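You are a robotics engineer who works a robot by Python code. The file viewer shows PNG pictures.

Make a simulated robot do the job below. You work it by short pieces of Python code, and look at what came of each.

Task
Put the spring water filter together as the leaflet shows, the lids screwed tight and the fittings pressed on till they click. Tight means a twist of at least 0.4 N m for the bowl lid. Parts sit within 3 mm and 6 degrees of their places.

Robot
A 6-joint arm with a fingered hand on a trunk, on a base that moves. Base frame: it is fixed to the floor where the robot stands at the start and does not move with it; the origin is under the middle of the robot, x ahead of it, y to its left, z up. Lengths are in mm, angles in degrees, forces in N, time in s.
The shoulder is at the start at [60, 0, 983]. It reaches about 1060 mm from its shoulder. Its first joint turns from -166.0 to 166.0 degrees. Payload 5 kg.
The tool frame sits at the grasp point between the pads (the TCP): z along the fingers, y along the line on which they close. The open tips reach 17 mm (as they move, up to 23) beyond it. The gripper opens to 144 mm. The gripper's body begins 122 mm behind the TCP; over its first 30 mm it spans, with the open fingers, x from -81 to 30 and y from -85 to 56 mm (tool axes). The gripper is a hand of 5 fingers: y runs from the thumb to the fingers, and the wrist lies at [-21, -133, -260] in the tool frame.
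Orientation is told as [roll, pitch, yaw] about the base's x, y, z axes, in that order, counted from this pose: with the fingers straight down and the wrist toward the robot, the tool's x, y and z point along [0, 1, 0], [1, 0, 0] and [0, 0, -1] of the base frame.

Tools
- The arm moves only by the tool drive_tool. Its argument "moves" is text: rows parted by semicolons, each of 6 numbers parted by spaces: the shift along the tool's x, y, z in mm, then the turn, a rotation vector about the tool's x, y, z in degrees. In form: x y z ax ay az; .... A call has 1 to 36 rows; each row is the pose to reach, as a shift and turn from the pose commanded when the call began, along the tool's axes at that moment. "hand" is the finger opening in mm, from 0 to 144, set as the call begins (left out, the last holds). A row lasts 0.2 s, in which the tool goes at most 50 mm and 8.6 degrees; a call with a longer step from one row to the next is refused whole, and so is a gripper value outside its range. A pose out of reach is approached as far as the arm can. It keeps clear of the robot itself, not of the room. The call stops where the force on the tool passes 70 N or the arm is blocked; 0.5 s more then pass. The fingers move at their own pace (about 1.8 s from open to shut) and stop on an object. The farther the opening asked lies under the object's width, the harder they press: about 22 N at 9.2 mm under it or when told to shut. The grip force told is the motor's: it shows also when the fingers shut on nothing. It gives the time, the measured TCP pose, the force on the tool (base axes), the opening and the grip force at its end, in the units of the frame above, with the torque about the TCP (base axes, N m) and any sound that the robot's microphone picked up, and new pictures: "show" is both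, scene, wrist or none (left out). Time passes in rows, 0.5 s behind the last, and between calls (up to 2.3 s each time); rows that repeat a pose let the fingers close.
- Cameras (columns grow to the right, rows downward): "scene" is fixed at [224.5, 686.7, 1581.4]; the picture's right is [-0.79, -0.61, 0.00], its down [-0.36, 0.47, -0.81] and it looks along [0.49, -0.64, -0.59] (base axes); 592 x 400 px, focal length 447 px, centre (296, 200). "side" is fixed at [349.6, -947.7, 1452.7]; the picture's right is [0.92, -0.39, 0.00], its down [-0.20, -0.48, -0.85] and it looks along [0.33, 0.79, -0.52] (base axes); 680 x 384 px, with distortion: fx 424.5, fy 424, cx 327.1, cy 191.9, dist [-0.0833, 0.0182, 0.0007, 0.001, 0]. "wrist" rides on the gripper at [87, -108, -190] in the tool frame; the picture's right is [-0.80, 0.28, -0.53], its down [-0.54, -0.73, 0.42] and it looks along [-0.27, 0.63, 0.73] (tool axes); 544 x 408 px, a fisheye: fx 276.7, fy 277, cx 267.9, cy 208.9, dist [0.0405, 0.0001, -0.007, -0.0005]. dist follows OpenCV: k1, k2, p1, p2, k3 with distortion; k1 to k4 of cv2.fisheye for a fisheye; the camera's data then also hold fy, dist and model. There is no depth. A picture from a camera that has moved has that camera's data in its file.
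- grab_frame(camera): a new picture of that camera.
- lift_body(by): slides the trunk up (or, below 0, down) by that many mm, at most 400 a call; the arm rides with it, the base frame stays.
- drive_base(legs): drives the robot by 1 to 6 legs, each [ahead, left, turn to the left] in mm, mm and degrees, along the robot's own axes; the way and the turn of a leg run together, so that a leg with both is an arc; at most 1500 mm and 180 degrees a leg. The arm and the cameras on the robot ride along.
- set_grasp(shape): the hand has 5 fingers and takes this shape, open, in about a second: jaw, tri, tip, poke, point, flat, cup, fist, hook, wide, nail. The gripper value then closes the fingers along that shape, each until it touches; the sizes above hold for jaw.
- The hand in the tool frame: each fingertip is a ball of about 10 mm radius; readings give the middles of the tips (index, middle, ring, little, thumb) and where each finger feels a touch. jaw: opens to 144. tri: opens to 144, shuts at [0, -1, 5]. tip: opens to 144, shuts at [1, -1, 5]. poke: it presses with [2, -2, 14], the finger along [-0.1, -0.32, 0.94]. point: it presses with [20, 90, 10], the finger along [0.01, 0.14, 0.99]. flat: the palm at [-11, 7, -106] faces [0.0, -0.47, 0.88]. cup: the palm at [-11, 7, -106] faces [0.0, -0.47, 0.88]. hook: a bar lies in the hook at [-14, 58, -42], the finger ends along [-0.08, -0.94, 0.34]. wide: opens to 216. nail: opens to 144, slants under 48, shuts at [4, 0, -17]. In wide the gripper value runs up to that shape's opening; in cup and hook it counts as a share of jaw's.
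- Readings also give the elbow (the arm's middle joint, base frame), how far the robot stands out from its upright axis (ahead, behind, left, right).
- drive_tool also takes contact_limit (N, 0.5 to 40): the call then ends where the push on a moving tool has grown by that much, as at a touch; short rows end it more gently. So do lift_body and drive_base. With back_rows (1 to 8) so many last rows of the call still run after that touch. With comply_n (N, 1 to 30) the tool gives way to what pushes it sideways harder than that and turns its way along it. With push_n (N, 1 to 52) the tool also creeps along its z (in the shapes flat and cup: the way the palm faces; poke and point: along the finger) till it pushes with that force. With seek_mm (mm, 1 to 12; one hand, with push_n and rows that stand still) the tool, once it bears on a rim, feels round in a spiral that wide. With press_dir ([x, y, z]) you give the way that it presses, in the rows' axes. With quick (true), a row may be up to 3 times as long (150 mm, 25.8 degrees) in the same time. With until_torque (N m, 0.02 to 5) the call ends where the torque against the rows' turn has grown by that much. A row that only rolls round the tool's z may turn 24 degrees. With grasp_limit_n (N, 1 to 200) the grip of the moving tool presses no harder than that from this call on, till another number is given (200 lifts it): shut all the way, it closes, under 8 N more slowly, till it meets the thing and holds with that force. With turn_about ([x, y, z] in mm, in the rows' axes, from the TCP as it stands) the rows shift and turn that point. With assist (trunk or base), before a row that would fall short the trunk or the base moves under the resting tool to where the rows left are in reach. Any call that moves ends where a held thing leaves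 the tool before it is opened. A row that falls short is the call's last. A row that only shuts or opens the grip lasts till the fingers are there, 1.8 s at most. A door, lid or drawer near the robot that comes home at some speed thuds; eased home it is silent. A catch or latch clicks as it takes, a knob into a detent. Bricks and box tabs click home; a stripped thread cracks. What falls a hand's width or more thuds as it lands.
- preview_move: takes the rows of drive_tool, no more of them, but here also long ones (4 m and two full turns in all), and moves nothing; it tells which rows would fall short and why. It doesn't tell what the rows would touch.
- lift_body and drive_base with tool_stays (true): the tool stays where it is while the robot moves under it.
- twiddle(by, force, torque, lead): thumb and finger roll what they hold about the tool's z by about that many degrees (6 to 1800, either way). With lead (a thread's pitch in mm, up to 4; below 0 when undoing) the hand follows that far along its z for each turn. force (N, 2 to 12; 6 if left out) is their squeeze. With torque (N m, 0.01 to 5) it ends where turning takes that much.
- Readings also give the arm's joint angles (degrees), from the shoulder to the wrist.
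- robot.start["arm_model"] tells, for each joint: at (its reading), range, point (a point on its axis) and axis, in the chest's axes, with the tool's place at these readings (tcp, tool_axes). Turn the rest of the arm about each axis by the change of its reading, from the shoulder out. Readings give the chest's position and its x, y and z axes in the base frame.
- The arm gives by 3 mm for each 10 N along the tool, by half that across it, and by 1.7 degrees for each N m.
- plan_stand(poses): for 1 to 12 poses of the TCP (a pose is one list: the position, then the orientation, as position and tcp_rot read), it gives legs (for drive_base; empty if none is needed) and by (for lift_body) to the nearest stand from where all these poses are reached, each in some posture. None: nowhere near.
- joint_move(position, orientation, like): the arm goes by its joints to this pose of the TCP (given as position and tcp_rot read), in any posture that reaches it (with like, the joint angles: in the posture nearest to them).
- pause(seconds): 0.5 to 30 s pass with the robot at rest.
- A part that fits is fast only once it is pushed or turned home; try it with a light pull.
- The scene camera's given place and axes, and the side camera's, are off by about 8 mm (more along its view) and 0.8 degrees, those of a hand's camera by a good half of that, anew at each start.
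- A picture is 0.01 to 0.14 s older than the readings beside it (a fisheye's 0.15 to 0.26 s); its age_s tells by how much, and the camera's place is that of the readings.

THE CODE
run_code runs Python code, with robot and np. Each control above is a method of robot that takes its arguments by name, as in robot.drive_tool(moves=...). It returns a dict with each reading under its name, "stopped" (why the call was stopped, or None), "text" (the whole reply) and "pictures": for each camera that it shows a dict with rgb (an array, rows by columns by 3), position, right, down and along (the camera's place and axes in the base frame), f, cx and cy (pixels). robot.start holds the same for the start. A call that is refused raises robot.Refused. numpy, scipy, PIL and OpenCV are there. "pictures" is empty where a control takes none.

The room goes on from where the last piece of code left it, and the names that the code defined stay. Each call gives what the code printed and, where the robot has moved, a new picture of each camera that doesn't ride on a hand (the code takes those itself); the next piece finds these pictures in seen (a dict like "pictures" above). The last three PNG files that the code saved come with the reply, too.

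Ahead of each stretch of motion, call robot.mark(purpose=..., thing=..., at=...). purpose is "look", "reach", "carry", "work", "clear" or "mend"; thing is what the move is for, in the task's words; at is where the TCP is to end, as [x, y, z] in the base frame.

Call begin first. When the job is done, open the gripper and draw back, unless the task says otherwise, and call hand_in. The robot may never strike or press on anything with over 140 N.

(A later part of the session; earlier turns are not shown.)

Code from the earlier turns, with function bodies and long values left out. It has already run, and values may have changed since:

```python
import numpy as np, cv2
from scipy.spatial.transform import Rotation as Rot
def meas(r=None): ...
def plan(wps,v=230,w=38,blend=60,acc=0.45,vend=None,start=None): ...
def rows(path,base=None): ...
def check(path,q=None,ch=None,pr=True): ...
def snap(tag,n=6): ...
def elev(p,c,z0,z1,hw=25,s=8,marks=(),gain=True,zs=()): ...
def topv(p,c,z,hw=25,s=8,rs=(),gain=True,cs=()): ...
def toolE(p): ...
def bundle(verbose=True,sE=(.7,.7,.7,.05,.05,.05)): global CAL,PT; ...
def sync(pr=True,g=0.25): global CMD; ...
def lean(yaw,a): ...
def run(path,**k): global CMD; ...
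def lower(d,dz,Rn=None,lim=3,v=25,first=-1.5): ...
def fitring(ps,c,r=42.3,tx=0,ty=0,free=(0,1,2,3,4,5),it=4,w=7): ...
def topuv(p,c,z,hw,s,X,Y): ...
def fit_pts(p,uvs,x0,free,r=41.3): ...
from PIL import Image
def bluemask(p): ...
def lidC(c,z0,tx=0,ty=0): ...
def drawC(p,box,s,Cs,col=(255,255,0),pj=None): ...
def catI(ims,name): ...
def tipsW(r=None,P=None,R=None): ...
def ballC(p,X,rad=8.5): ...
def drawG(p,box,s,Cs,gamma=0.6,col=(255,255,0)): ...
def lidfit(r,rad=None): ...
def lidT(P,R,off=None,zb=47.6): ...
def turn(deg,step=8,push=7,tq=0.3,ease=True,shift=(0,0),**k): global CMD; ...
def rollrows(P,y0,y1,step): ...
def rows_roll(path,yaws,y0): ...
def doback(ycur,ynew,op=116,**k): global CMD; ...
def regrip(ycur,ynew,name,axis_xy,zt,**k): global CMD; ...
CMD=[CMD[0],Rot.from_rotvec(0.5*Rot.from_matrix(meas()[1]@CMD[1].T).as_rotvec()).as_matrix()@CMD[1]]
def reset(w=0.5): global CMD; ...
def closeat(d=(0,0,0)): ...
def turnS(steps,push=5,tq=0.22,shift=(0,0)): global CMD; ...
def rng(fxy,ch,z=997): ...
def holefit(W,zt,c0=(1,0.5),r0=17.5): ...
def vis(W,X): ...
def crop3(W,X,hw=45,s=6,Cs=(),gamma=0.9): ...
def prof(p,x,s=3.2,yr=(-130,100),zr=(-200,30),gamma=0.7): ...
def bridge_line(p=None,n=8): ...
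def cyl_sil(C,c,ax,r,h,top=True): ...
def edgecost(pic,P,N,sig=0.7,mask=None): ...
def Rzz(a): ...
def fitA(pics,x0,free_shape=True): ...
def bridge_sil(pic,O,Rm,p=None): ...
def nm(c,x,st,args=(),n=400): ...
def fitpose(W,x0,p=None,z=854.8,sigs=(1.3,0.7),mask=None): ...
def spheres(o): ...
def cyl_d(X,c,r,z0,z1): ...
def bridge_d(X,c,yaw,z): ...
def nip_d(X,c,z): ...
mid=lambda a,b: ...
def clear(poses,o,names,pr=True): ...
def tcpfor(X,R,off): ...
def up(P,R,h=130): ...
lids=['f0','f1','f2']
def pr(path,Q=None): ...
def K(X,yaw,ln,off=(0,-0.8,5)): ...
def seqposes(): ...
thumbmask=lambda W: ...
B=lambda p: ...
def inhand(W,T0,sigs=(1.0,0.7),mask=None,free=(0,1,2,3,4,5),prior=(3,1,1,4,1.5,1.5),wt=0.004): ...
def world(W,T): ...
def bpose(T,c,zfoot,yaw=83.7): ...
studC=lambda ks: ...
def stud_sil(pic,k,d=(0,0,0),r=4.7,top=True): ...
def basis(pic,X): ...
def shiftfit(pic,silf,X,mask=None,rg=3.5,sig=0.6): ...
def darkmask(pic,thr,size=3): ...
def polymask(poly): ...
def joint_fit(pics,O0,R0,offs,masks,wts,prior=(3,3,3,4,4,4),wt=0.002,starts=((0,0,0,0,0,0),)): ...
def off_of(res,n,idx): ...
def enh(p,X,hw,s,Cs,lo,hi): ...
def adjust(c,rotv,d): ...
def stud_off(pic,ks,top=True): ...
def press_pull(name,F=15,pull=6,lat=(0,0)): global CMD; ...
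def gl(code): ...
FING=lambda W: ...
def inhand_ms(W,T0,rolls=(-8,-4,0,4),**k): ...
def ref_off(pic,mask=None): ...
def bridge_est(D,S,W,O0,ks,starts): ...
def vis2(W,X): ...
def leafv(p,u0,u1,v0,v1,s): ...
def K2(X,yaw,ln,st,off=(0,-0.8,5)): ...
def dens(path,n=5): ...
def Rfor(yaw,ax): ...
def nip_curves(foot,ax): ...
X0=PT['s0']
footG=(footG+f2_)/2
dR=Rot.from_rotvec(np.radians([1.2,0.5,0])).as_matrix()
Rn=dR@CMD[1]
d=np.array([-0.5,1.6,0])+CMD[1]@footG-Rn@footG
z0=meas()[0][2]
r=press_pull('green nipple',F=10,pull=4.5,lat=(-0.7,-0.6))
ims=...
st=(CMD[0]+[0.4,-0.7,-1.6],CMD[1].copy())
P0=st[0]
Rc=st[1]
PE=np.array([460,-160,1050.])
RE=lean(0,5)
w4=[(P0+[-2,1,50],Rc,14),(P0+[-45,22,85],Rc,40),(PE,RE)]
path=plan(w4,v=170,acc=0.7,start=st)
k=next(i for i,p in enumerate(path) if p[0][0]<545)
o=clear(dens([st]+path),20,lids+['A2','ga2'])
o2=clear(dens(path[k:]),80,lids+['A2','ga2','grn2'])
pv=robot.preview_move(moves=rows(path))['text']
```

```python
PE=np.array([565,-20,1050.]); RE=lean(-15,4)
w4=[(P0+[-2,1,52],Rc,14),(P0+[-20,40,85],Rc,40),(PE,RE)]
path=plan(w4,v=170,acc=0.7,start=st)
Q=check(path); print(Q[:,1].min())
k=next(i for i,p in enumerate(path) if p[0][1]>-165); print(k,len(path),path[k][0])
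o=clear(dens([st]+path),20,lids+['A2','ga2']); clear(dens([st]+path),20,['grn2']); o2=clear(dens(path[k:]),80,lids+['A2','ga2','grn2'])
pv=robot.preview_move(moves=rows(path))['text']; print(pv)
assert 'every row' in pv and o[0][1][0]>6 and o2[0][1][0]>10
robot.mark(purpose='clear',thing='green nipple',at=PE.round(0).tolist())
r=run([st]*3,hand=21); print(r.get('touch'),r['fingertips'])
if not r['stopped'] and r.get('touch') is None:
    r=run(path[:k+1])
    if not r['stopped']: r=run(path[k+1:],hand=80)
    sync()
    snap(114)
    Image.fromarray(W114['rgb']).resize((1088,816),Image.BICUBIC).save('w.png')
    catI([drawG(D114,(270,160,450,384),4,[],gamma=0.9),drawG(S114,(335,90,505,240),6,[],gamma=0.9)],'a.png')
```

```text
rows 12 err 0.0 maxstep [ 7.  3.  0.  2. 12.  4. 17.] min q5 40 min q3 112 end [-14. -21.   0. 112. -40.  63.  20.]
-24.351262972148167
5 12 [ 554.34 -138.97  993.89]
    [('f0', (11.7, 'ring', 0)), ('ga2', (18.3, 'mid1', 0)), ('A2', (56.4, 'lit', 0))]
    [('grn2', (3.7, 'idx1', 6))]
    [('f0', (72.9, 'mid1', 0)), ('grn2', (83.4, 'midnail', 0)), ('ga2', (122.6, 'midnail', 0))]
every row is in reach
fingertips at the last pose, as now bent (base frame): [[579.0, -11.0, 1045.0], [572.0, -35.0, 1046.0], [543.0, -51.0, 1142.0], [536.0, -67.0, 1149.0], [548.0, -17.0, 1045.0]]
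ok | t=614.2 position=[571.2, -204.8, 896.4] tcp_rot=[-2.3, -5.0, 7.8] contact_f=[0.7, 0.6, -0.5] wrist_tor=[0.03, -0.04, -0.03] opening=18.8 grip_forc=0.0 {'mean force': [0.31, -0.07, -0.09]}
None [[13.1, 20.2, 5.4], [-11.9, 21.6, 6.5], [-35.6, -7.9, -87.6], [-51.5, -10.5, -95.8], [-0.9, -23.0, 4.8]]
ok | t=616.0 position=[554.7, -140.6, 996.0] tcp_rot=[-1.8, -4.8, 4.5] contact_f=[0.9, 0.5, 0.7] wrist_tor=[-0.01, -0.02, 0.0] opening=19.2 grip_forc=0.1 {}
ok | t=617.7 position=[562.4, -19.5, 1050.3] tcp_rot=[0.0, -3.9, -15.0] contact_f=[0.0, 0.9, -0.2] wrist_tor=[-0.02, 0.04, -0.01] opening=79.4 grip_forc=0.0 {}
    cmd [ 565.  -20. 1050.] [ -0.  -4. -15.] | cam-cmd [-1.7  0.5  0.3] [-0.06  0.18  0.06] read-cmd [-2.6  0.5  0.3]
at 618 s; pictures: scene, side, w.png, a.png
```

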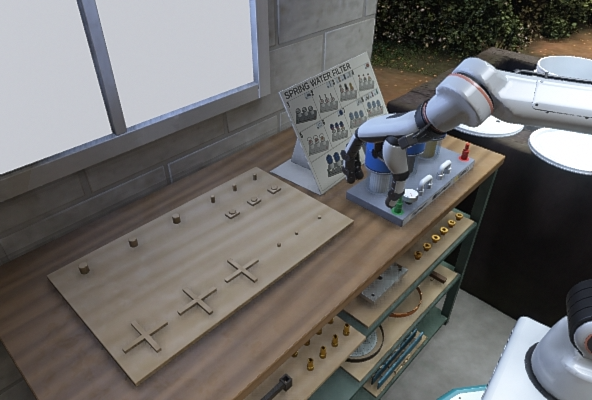

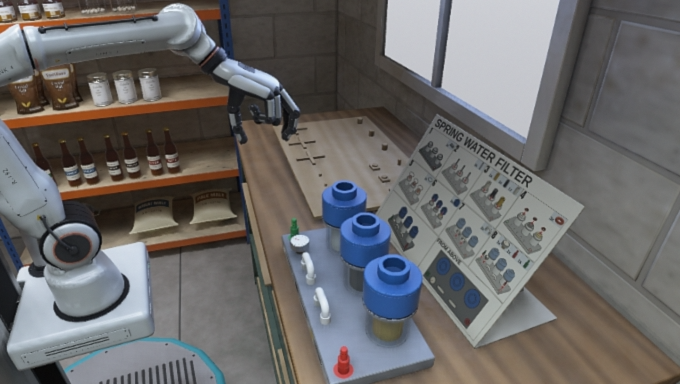

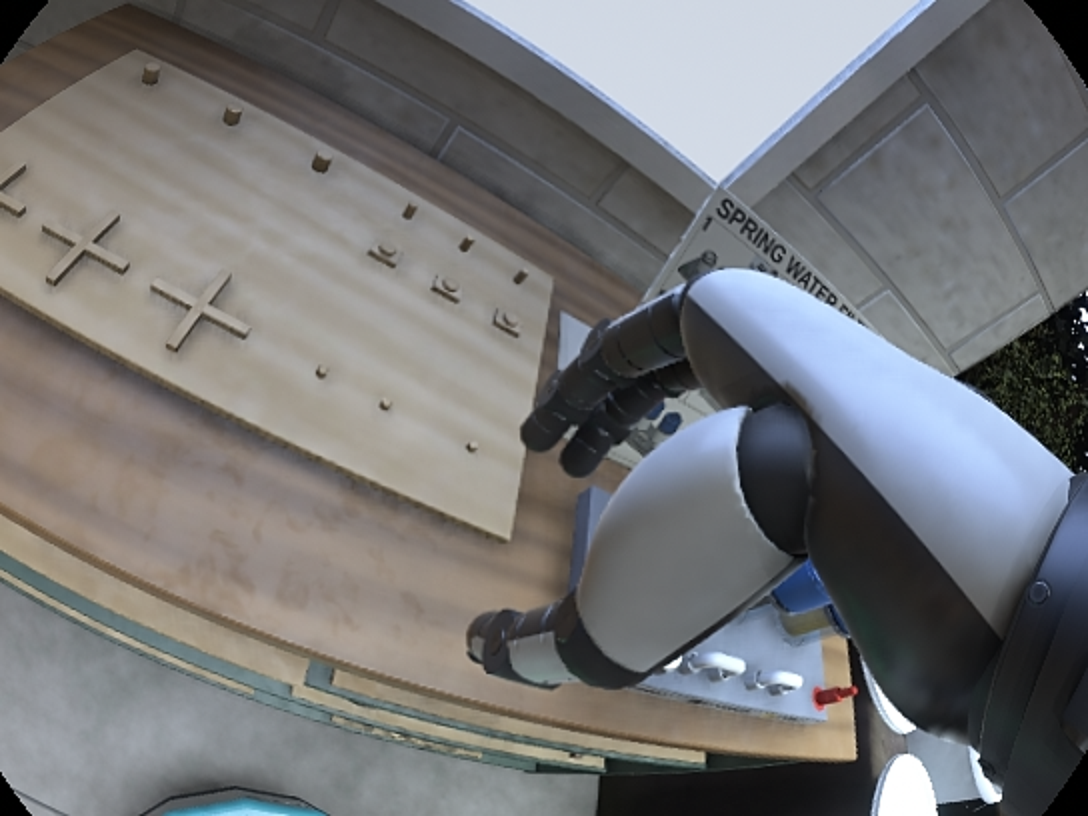

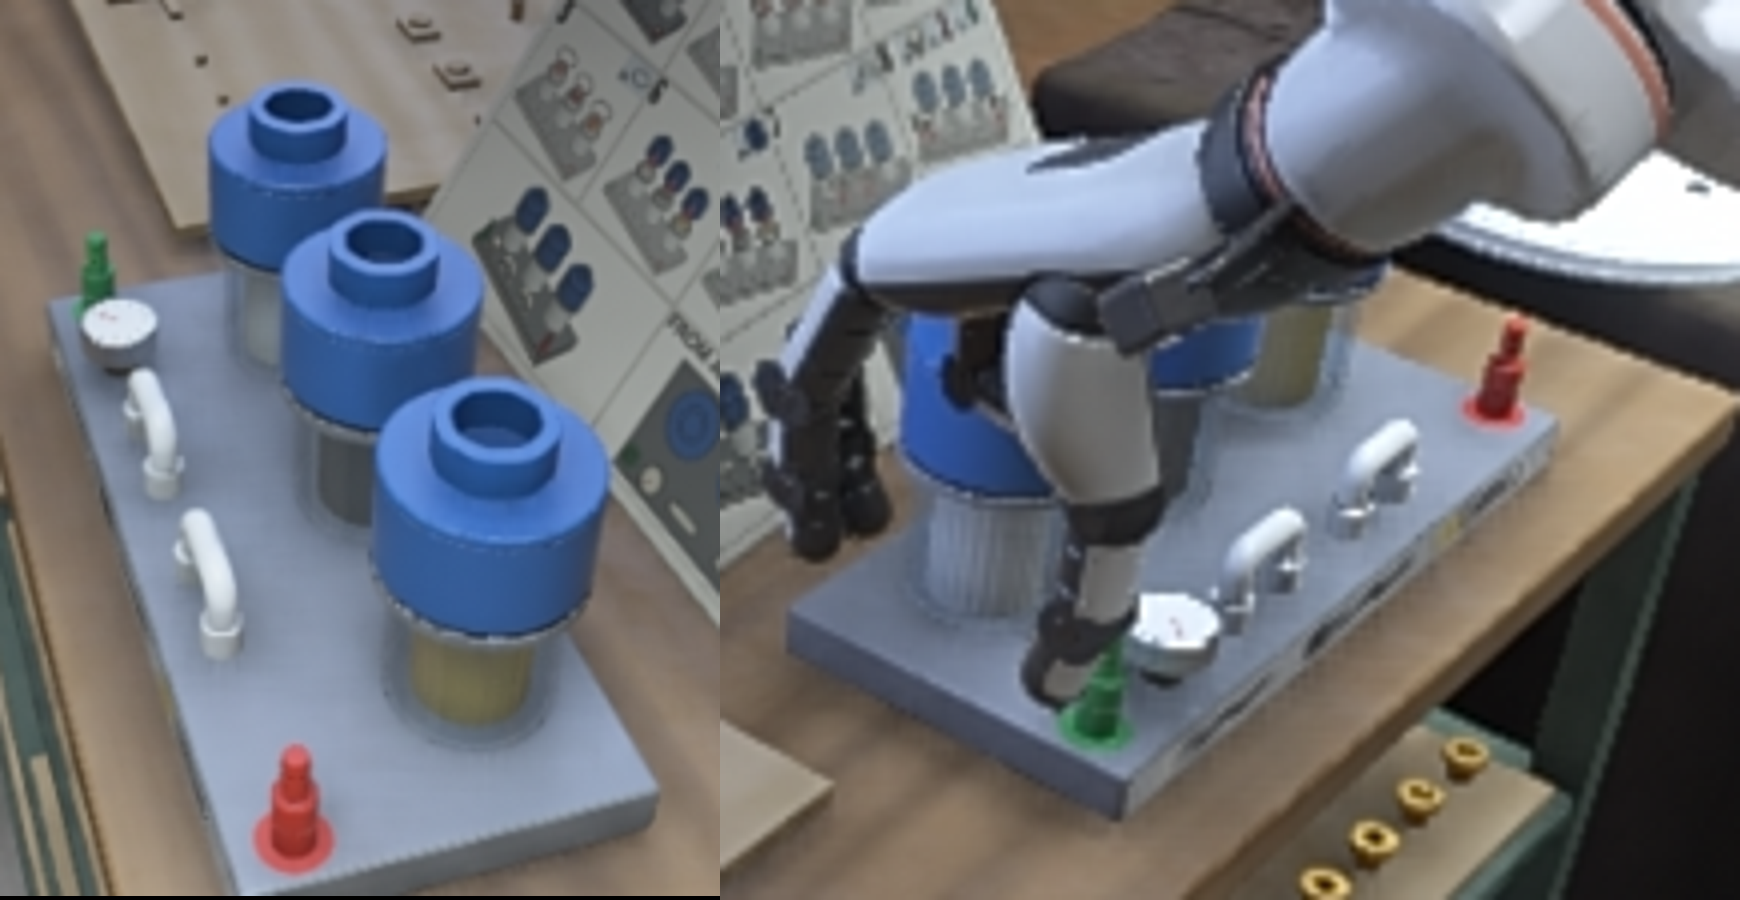

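```python
snap(115,12)
ims=[elev(D115,PT['s0'],860,930,hw=18,s=7,marks=(9,)),elev(S115,PT['s0'],860,930,hw=18,s=7,marks=(9,)),elev(D115,PT['s6'],860,930,hw=18,s=7,marks=(9,)),elev(S115,PT['s6'],860,930,hw=18,s=7,marks=(9,)),elev(D115,PT['s1'],860,930,hw=28,s=7,marks=(21,)),elev(S115,PT['s1'],860,930,hw=28,s=7,marks=(21,))]
catI(ims,'a.png')
catI([topv(D115,PT[k],1020,hw=55,s=5,rs=(22.5,)) for k in lids],'b.png')
catI([drawG(D115,(375,110,590,350),5,[],gamma=0.8),drawG(W105,(60,0,260,120),4,[],gamma=0.9)],'c.png')
```

```text
at 618 s; pictures: a.png, b.png, c.png
```

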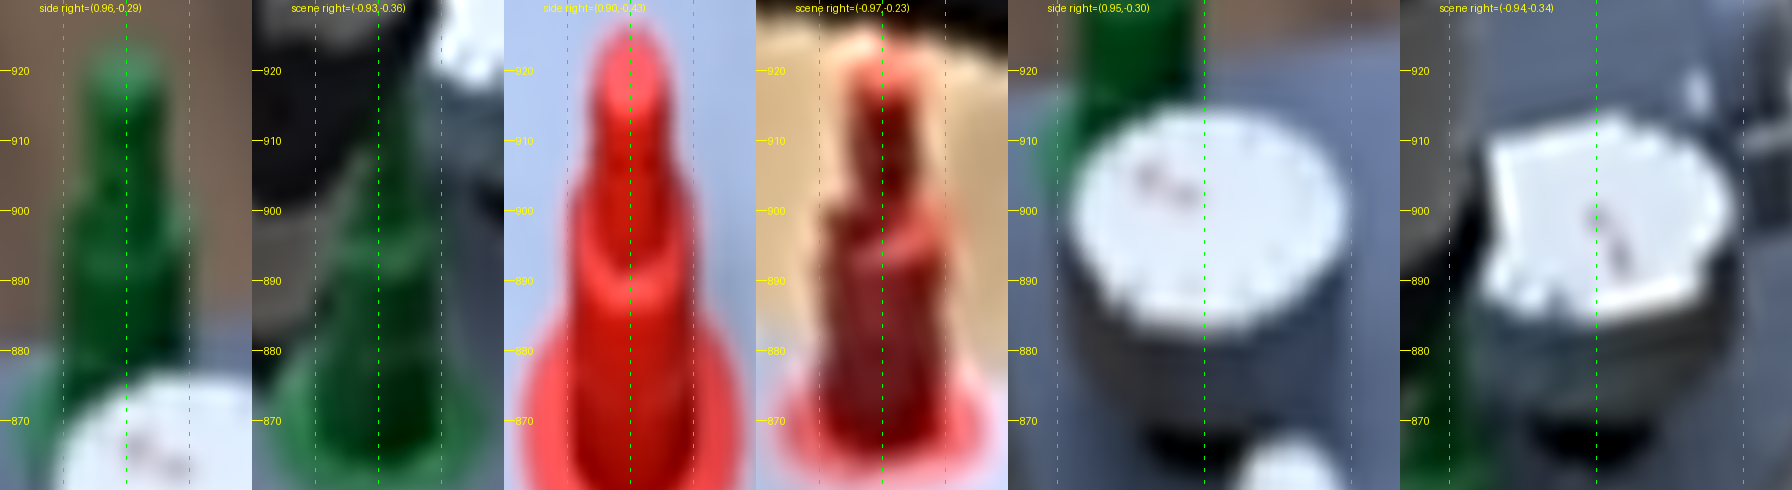

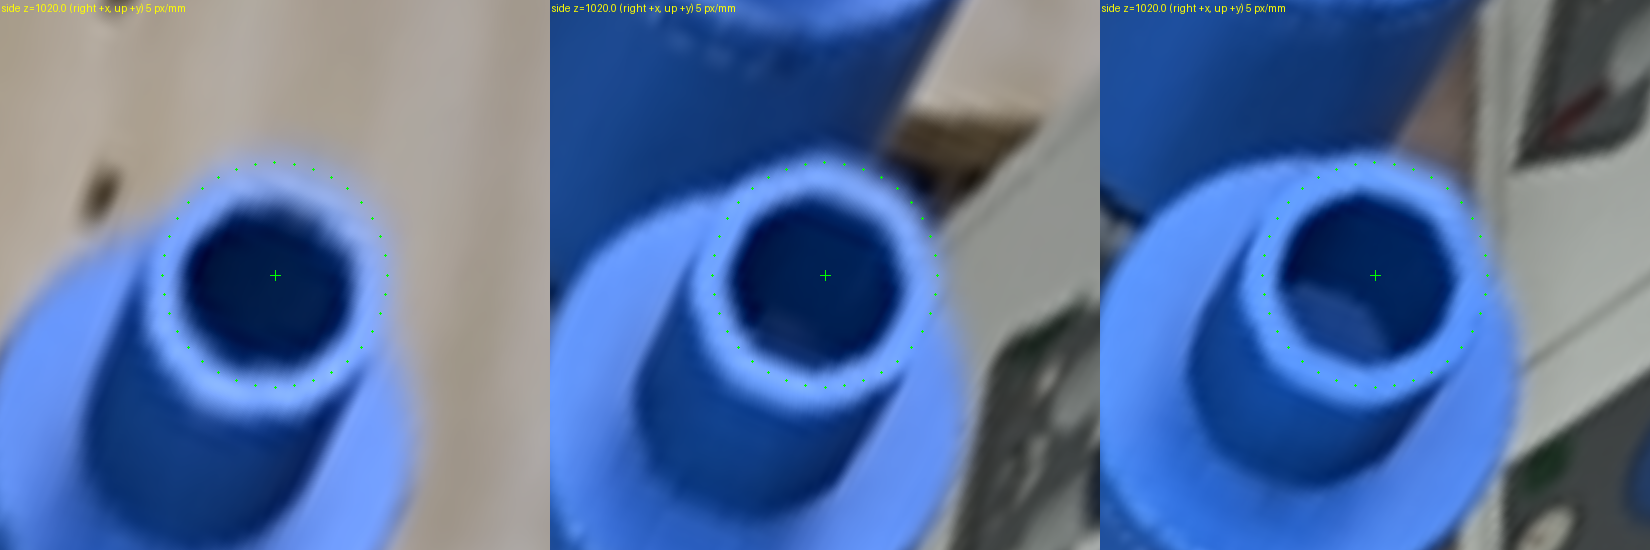

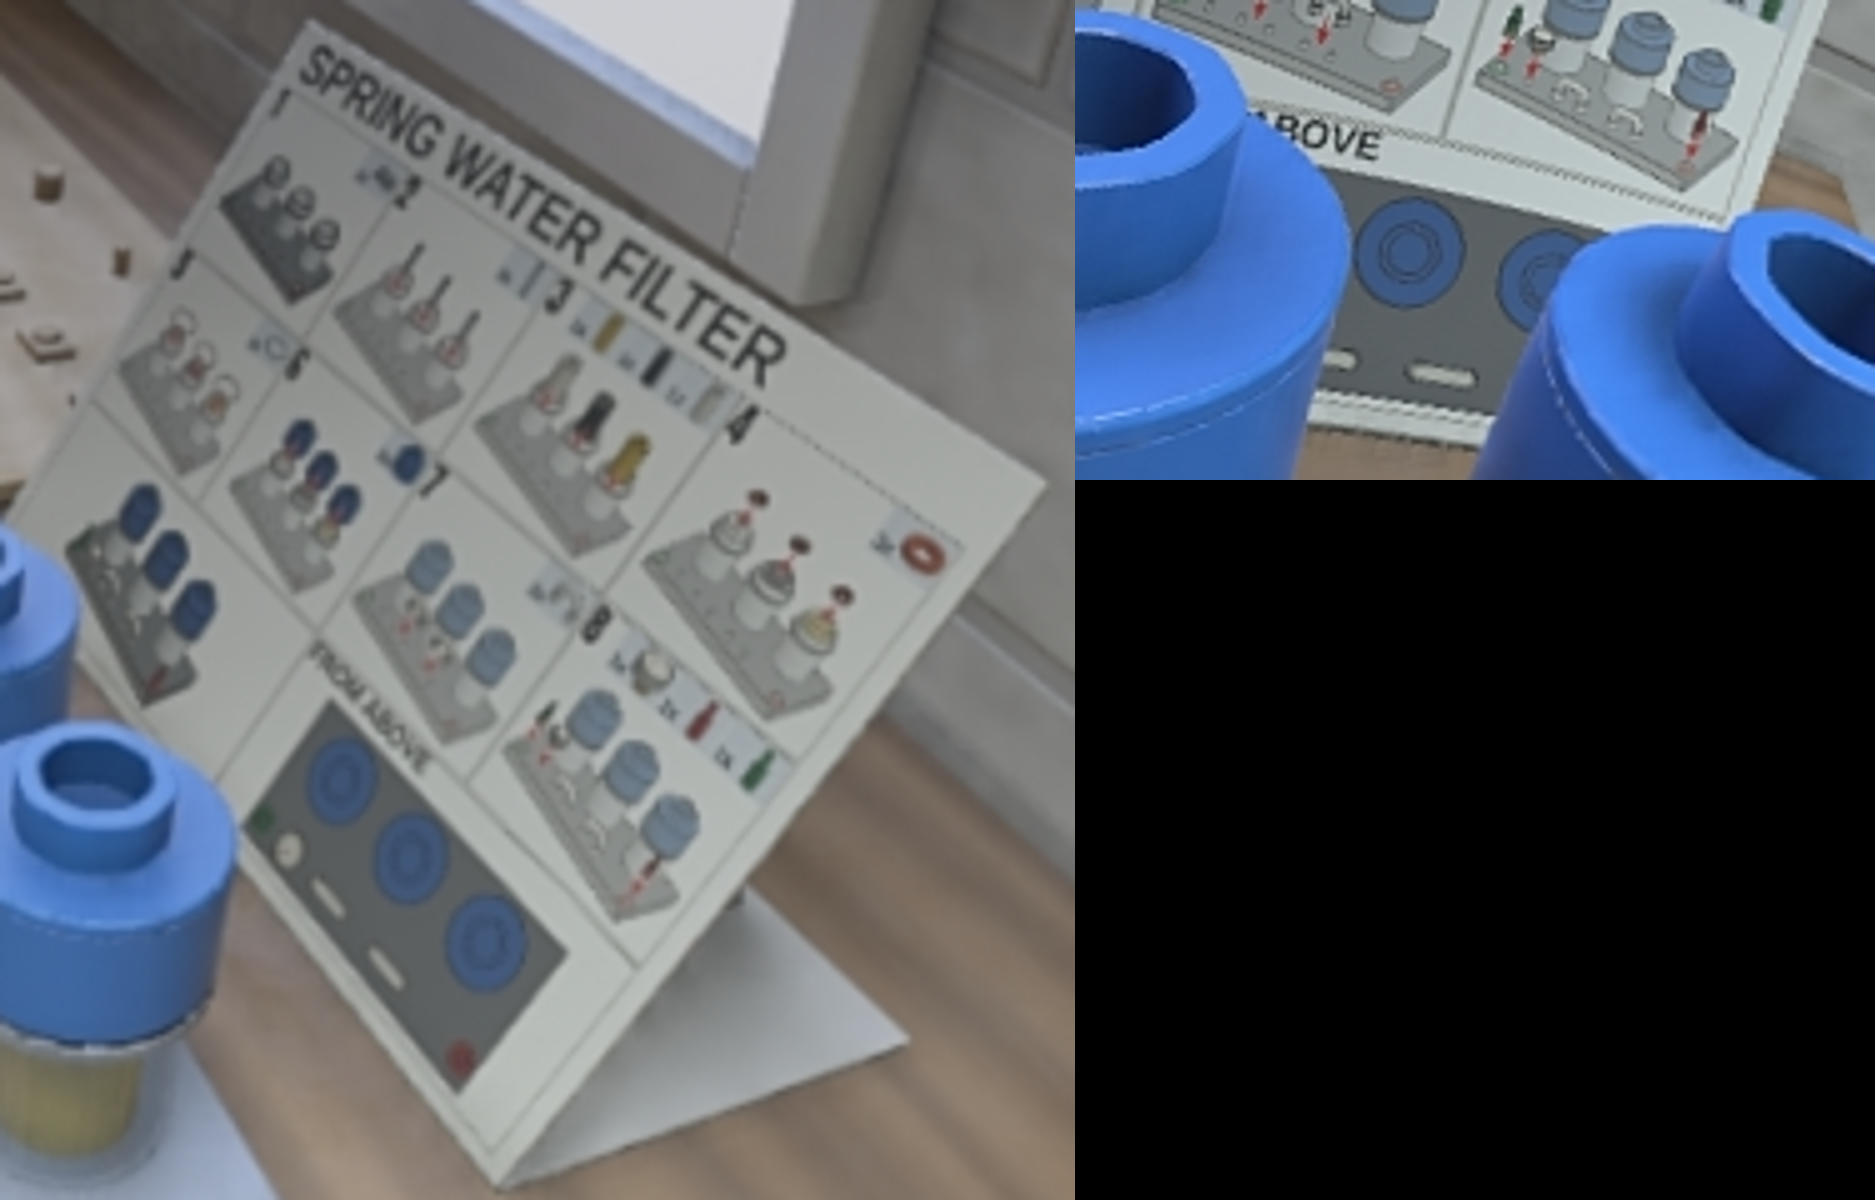

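Request:
hand_in()

```text
Handed in.
```

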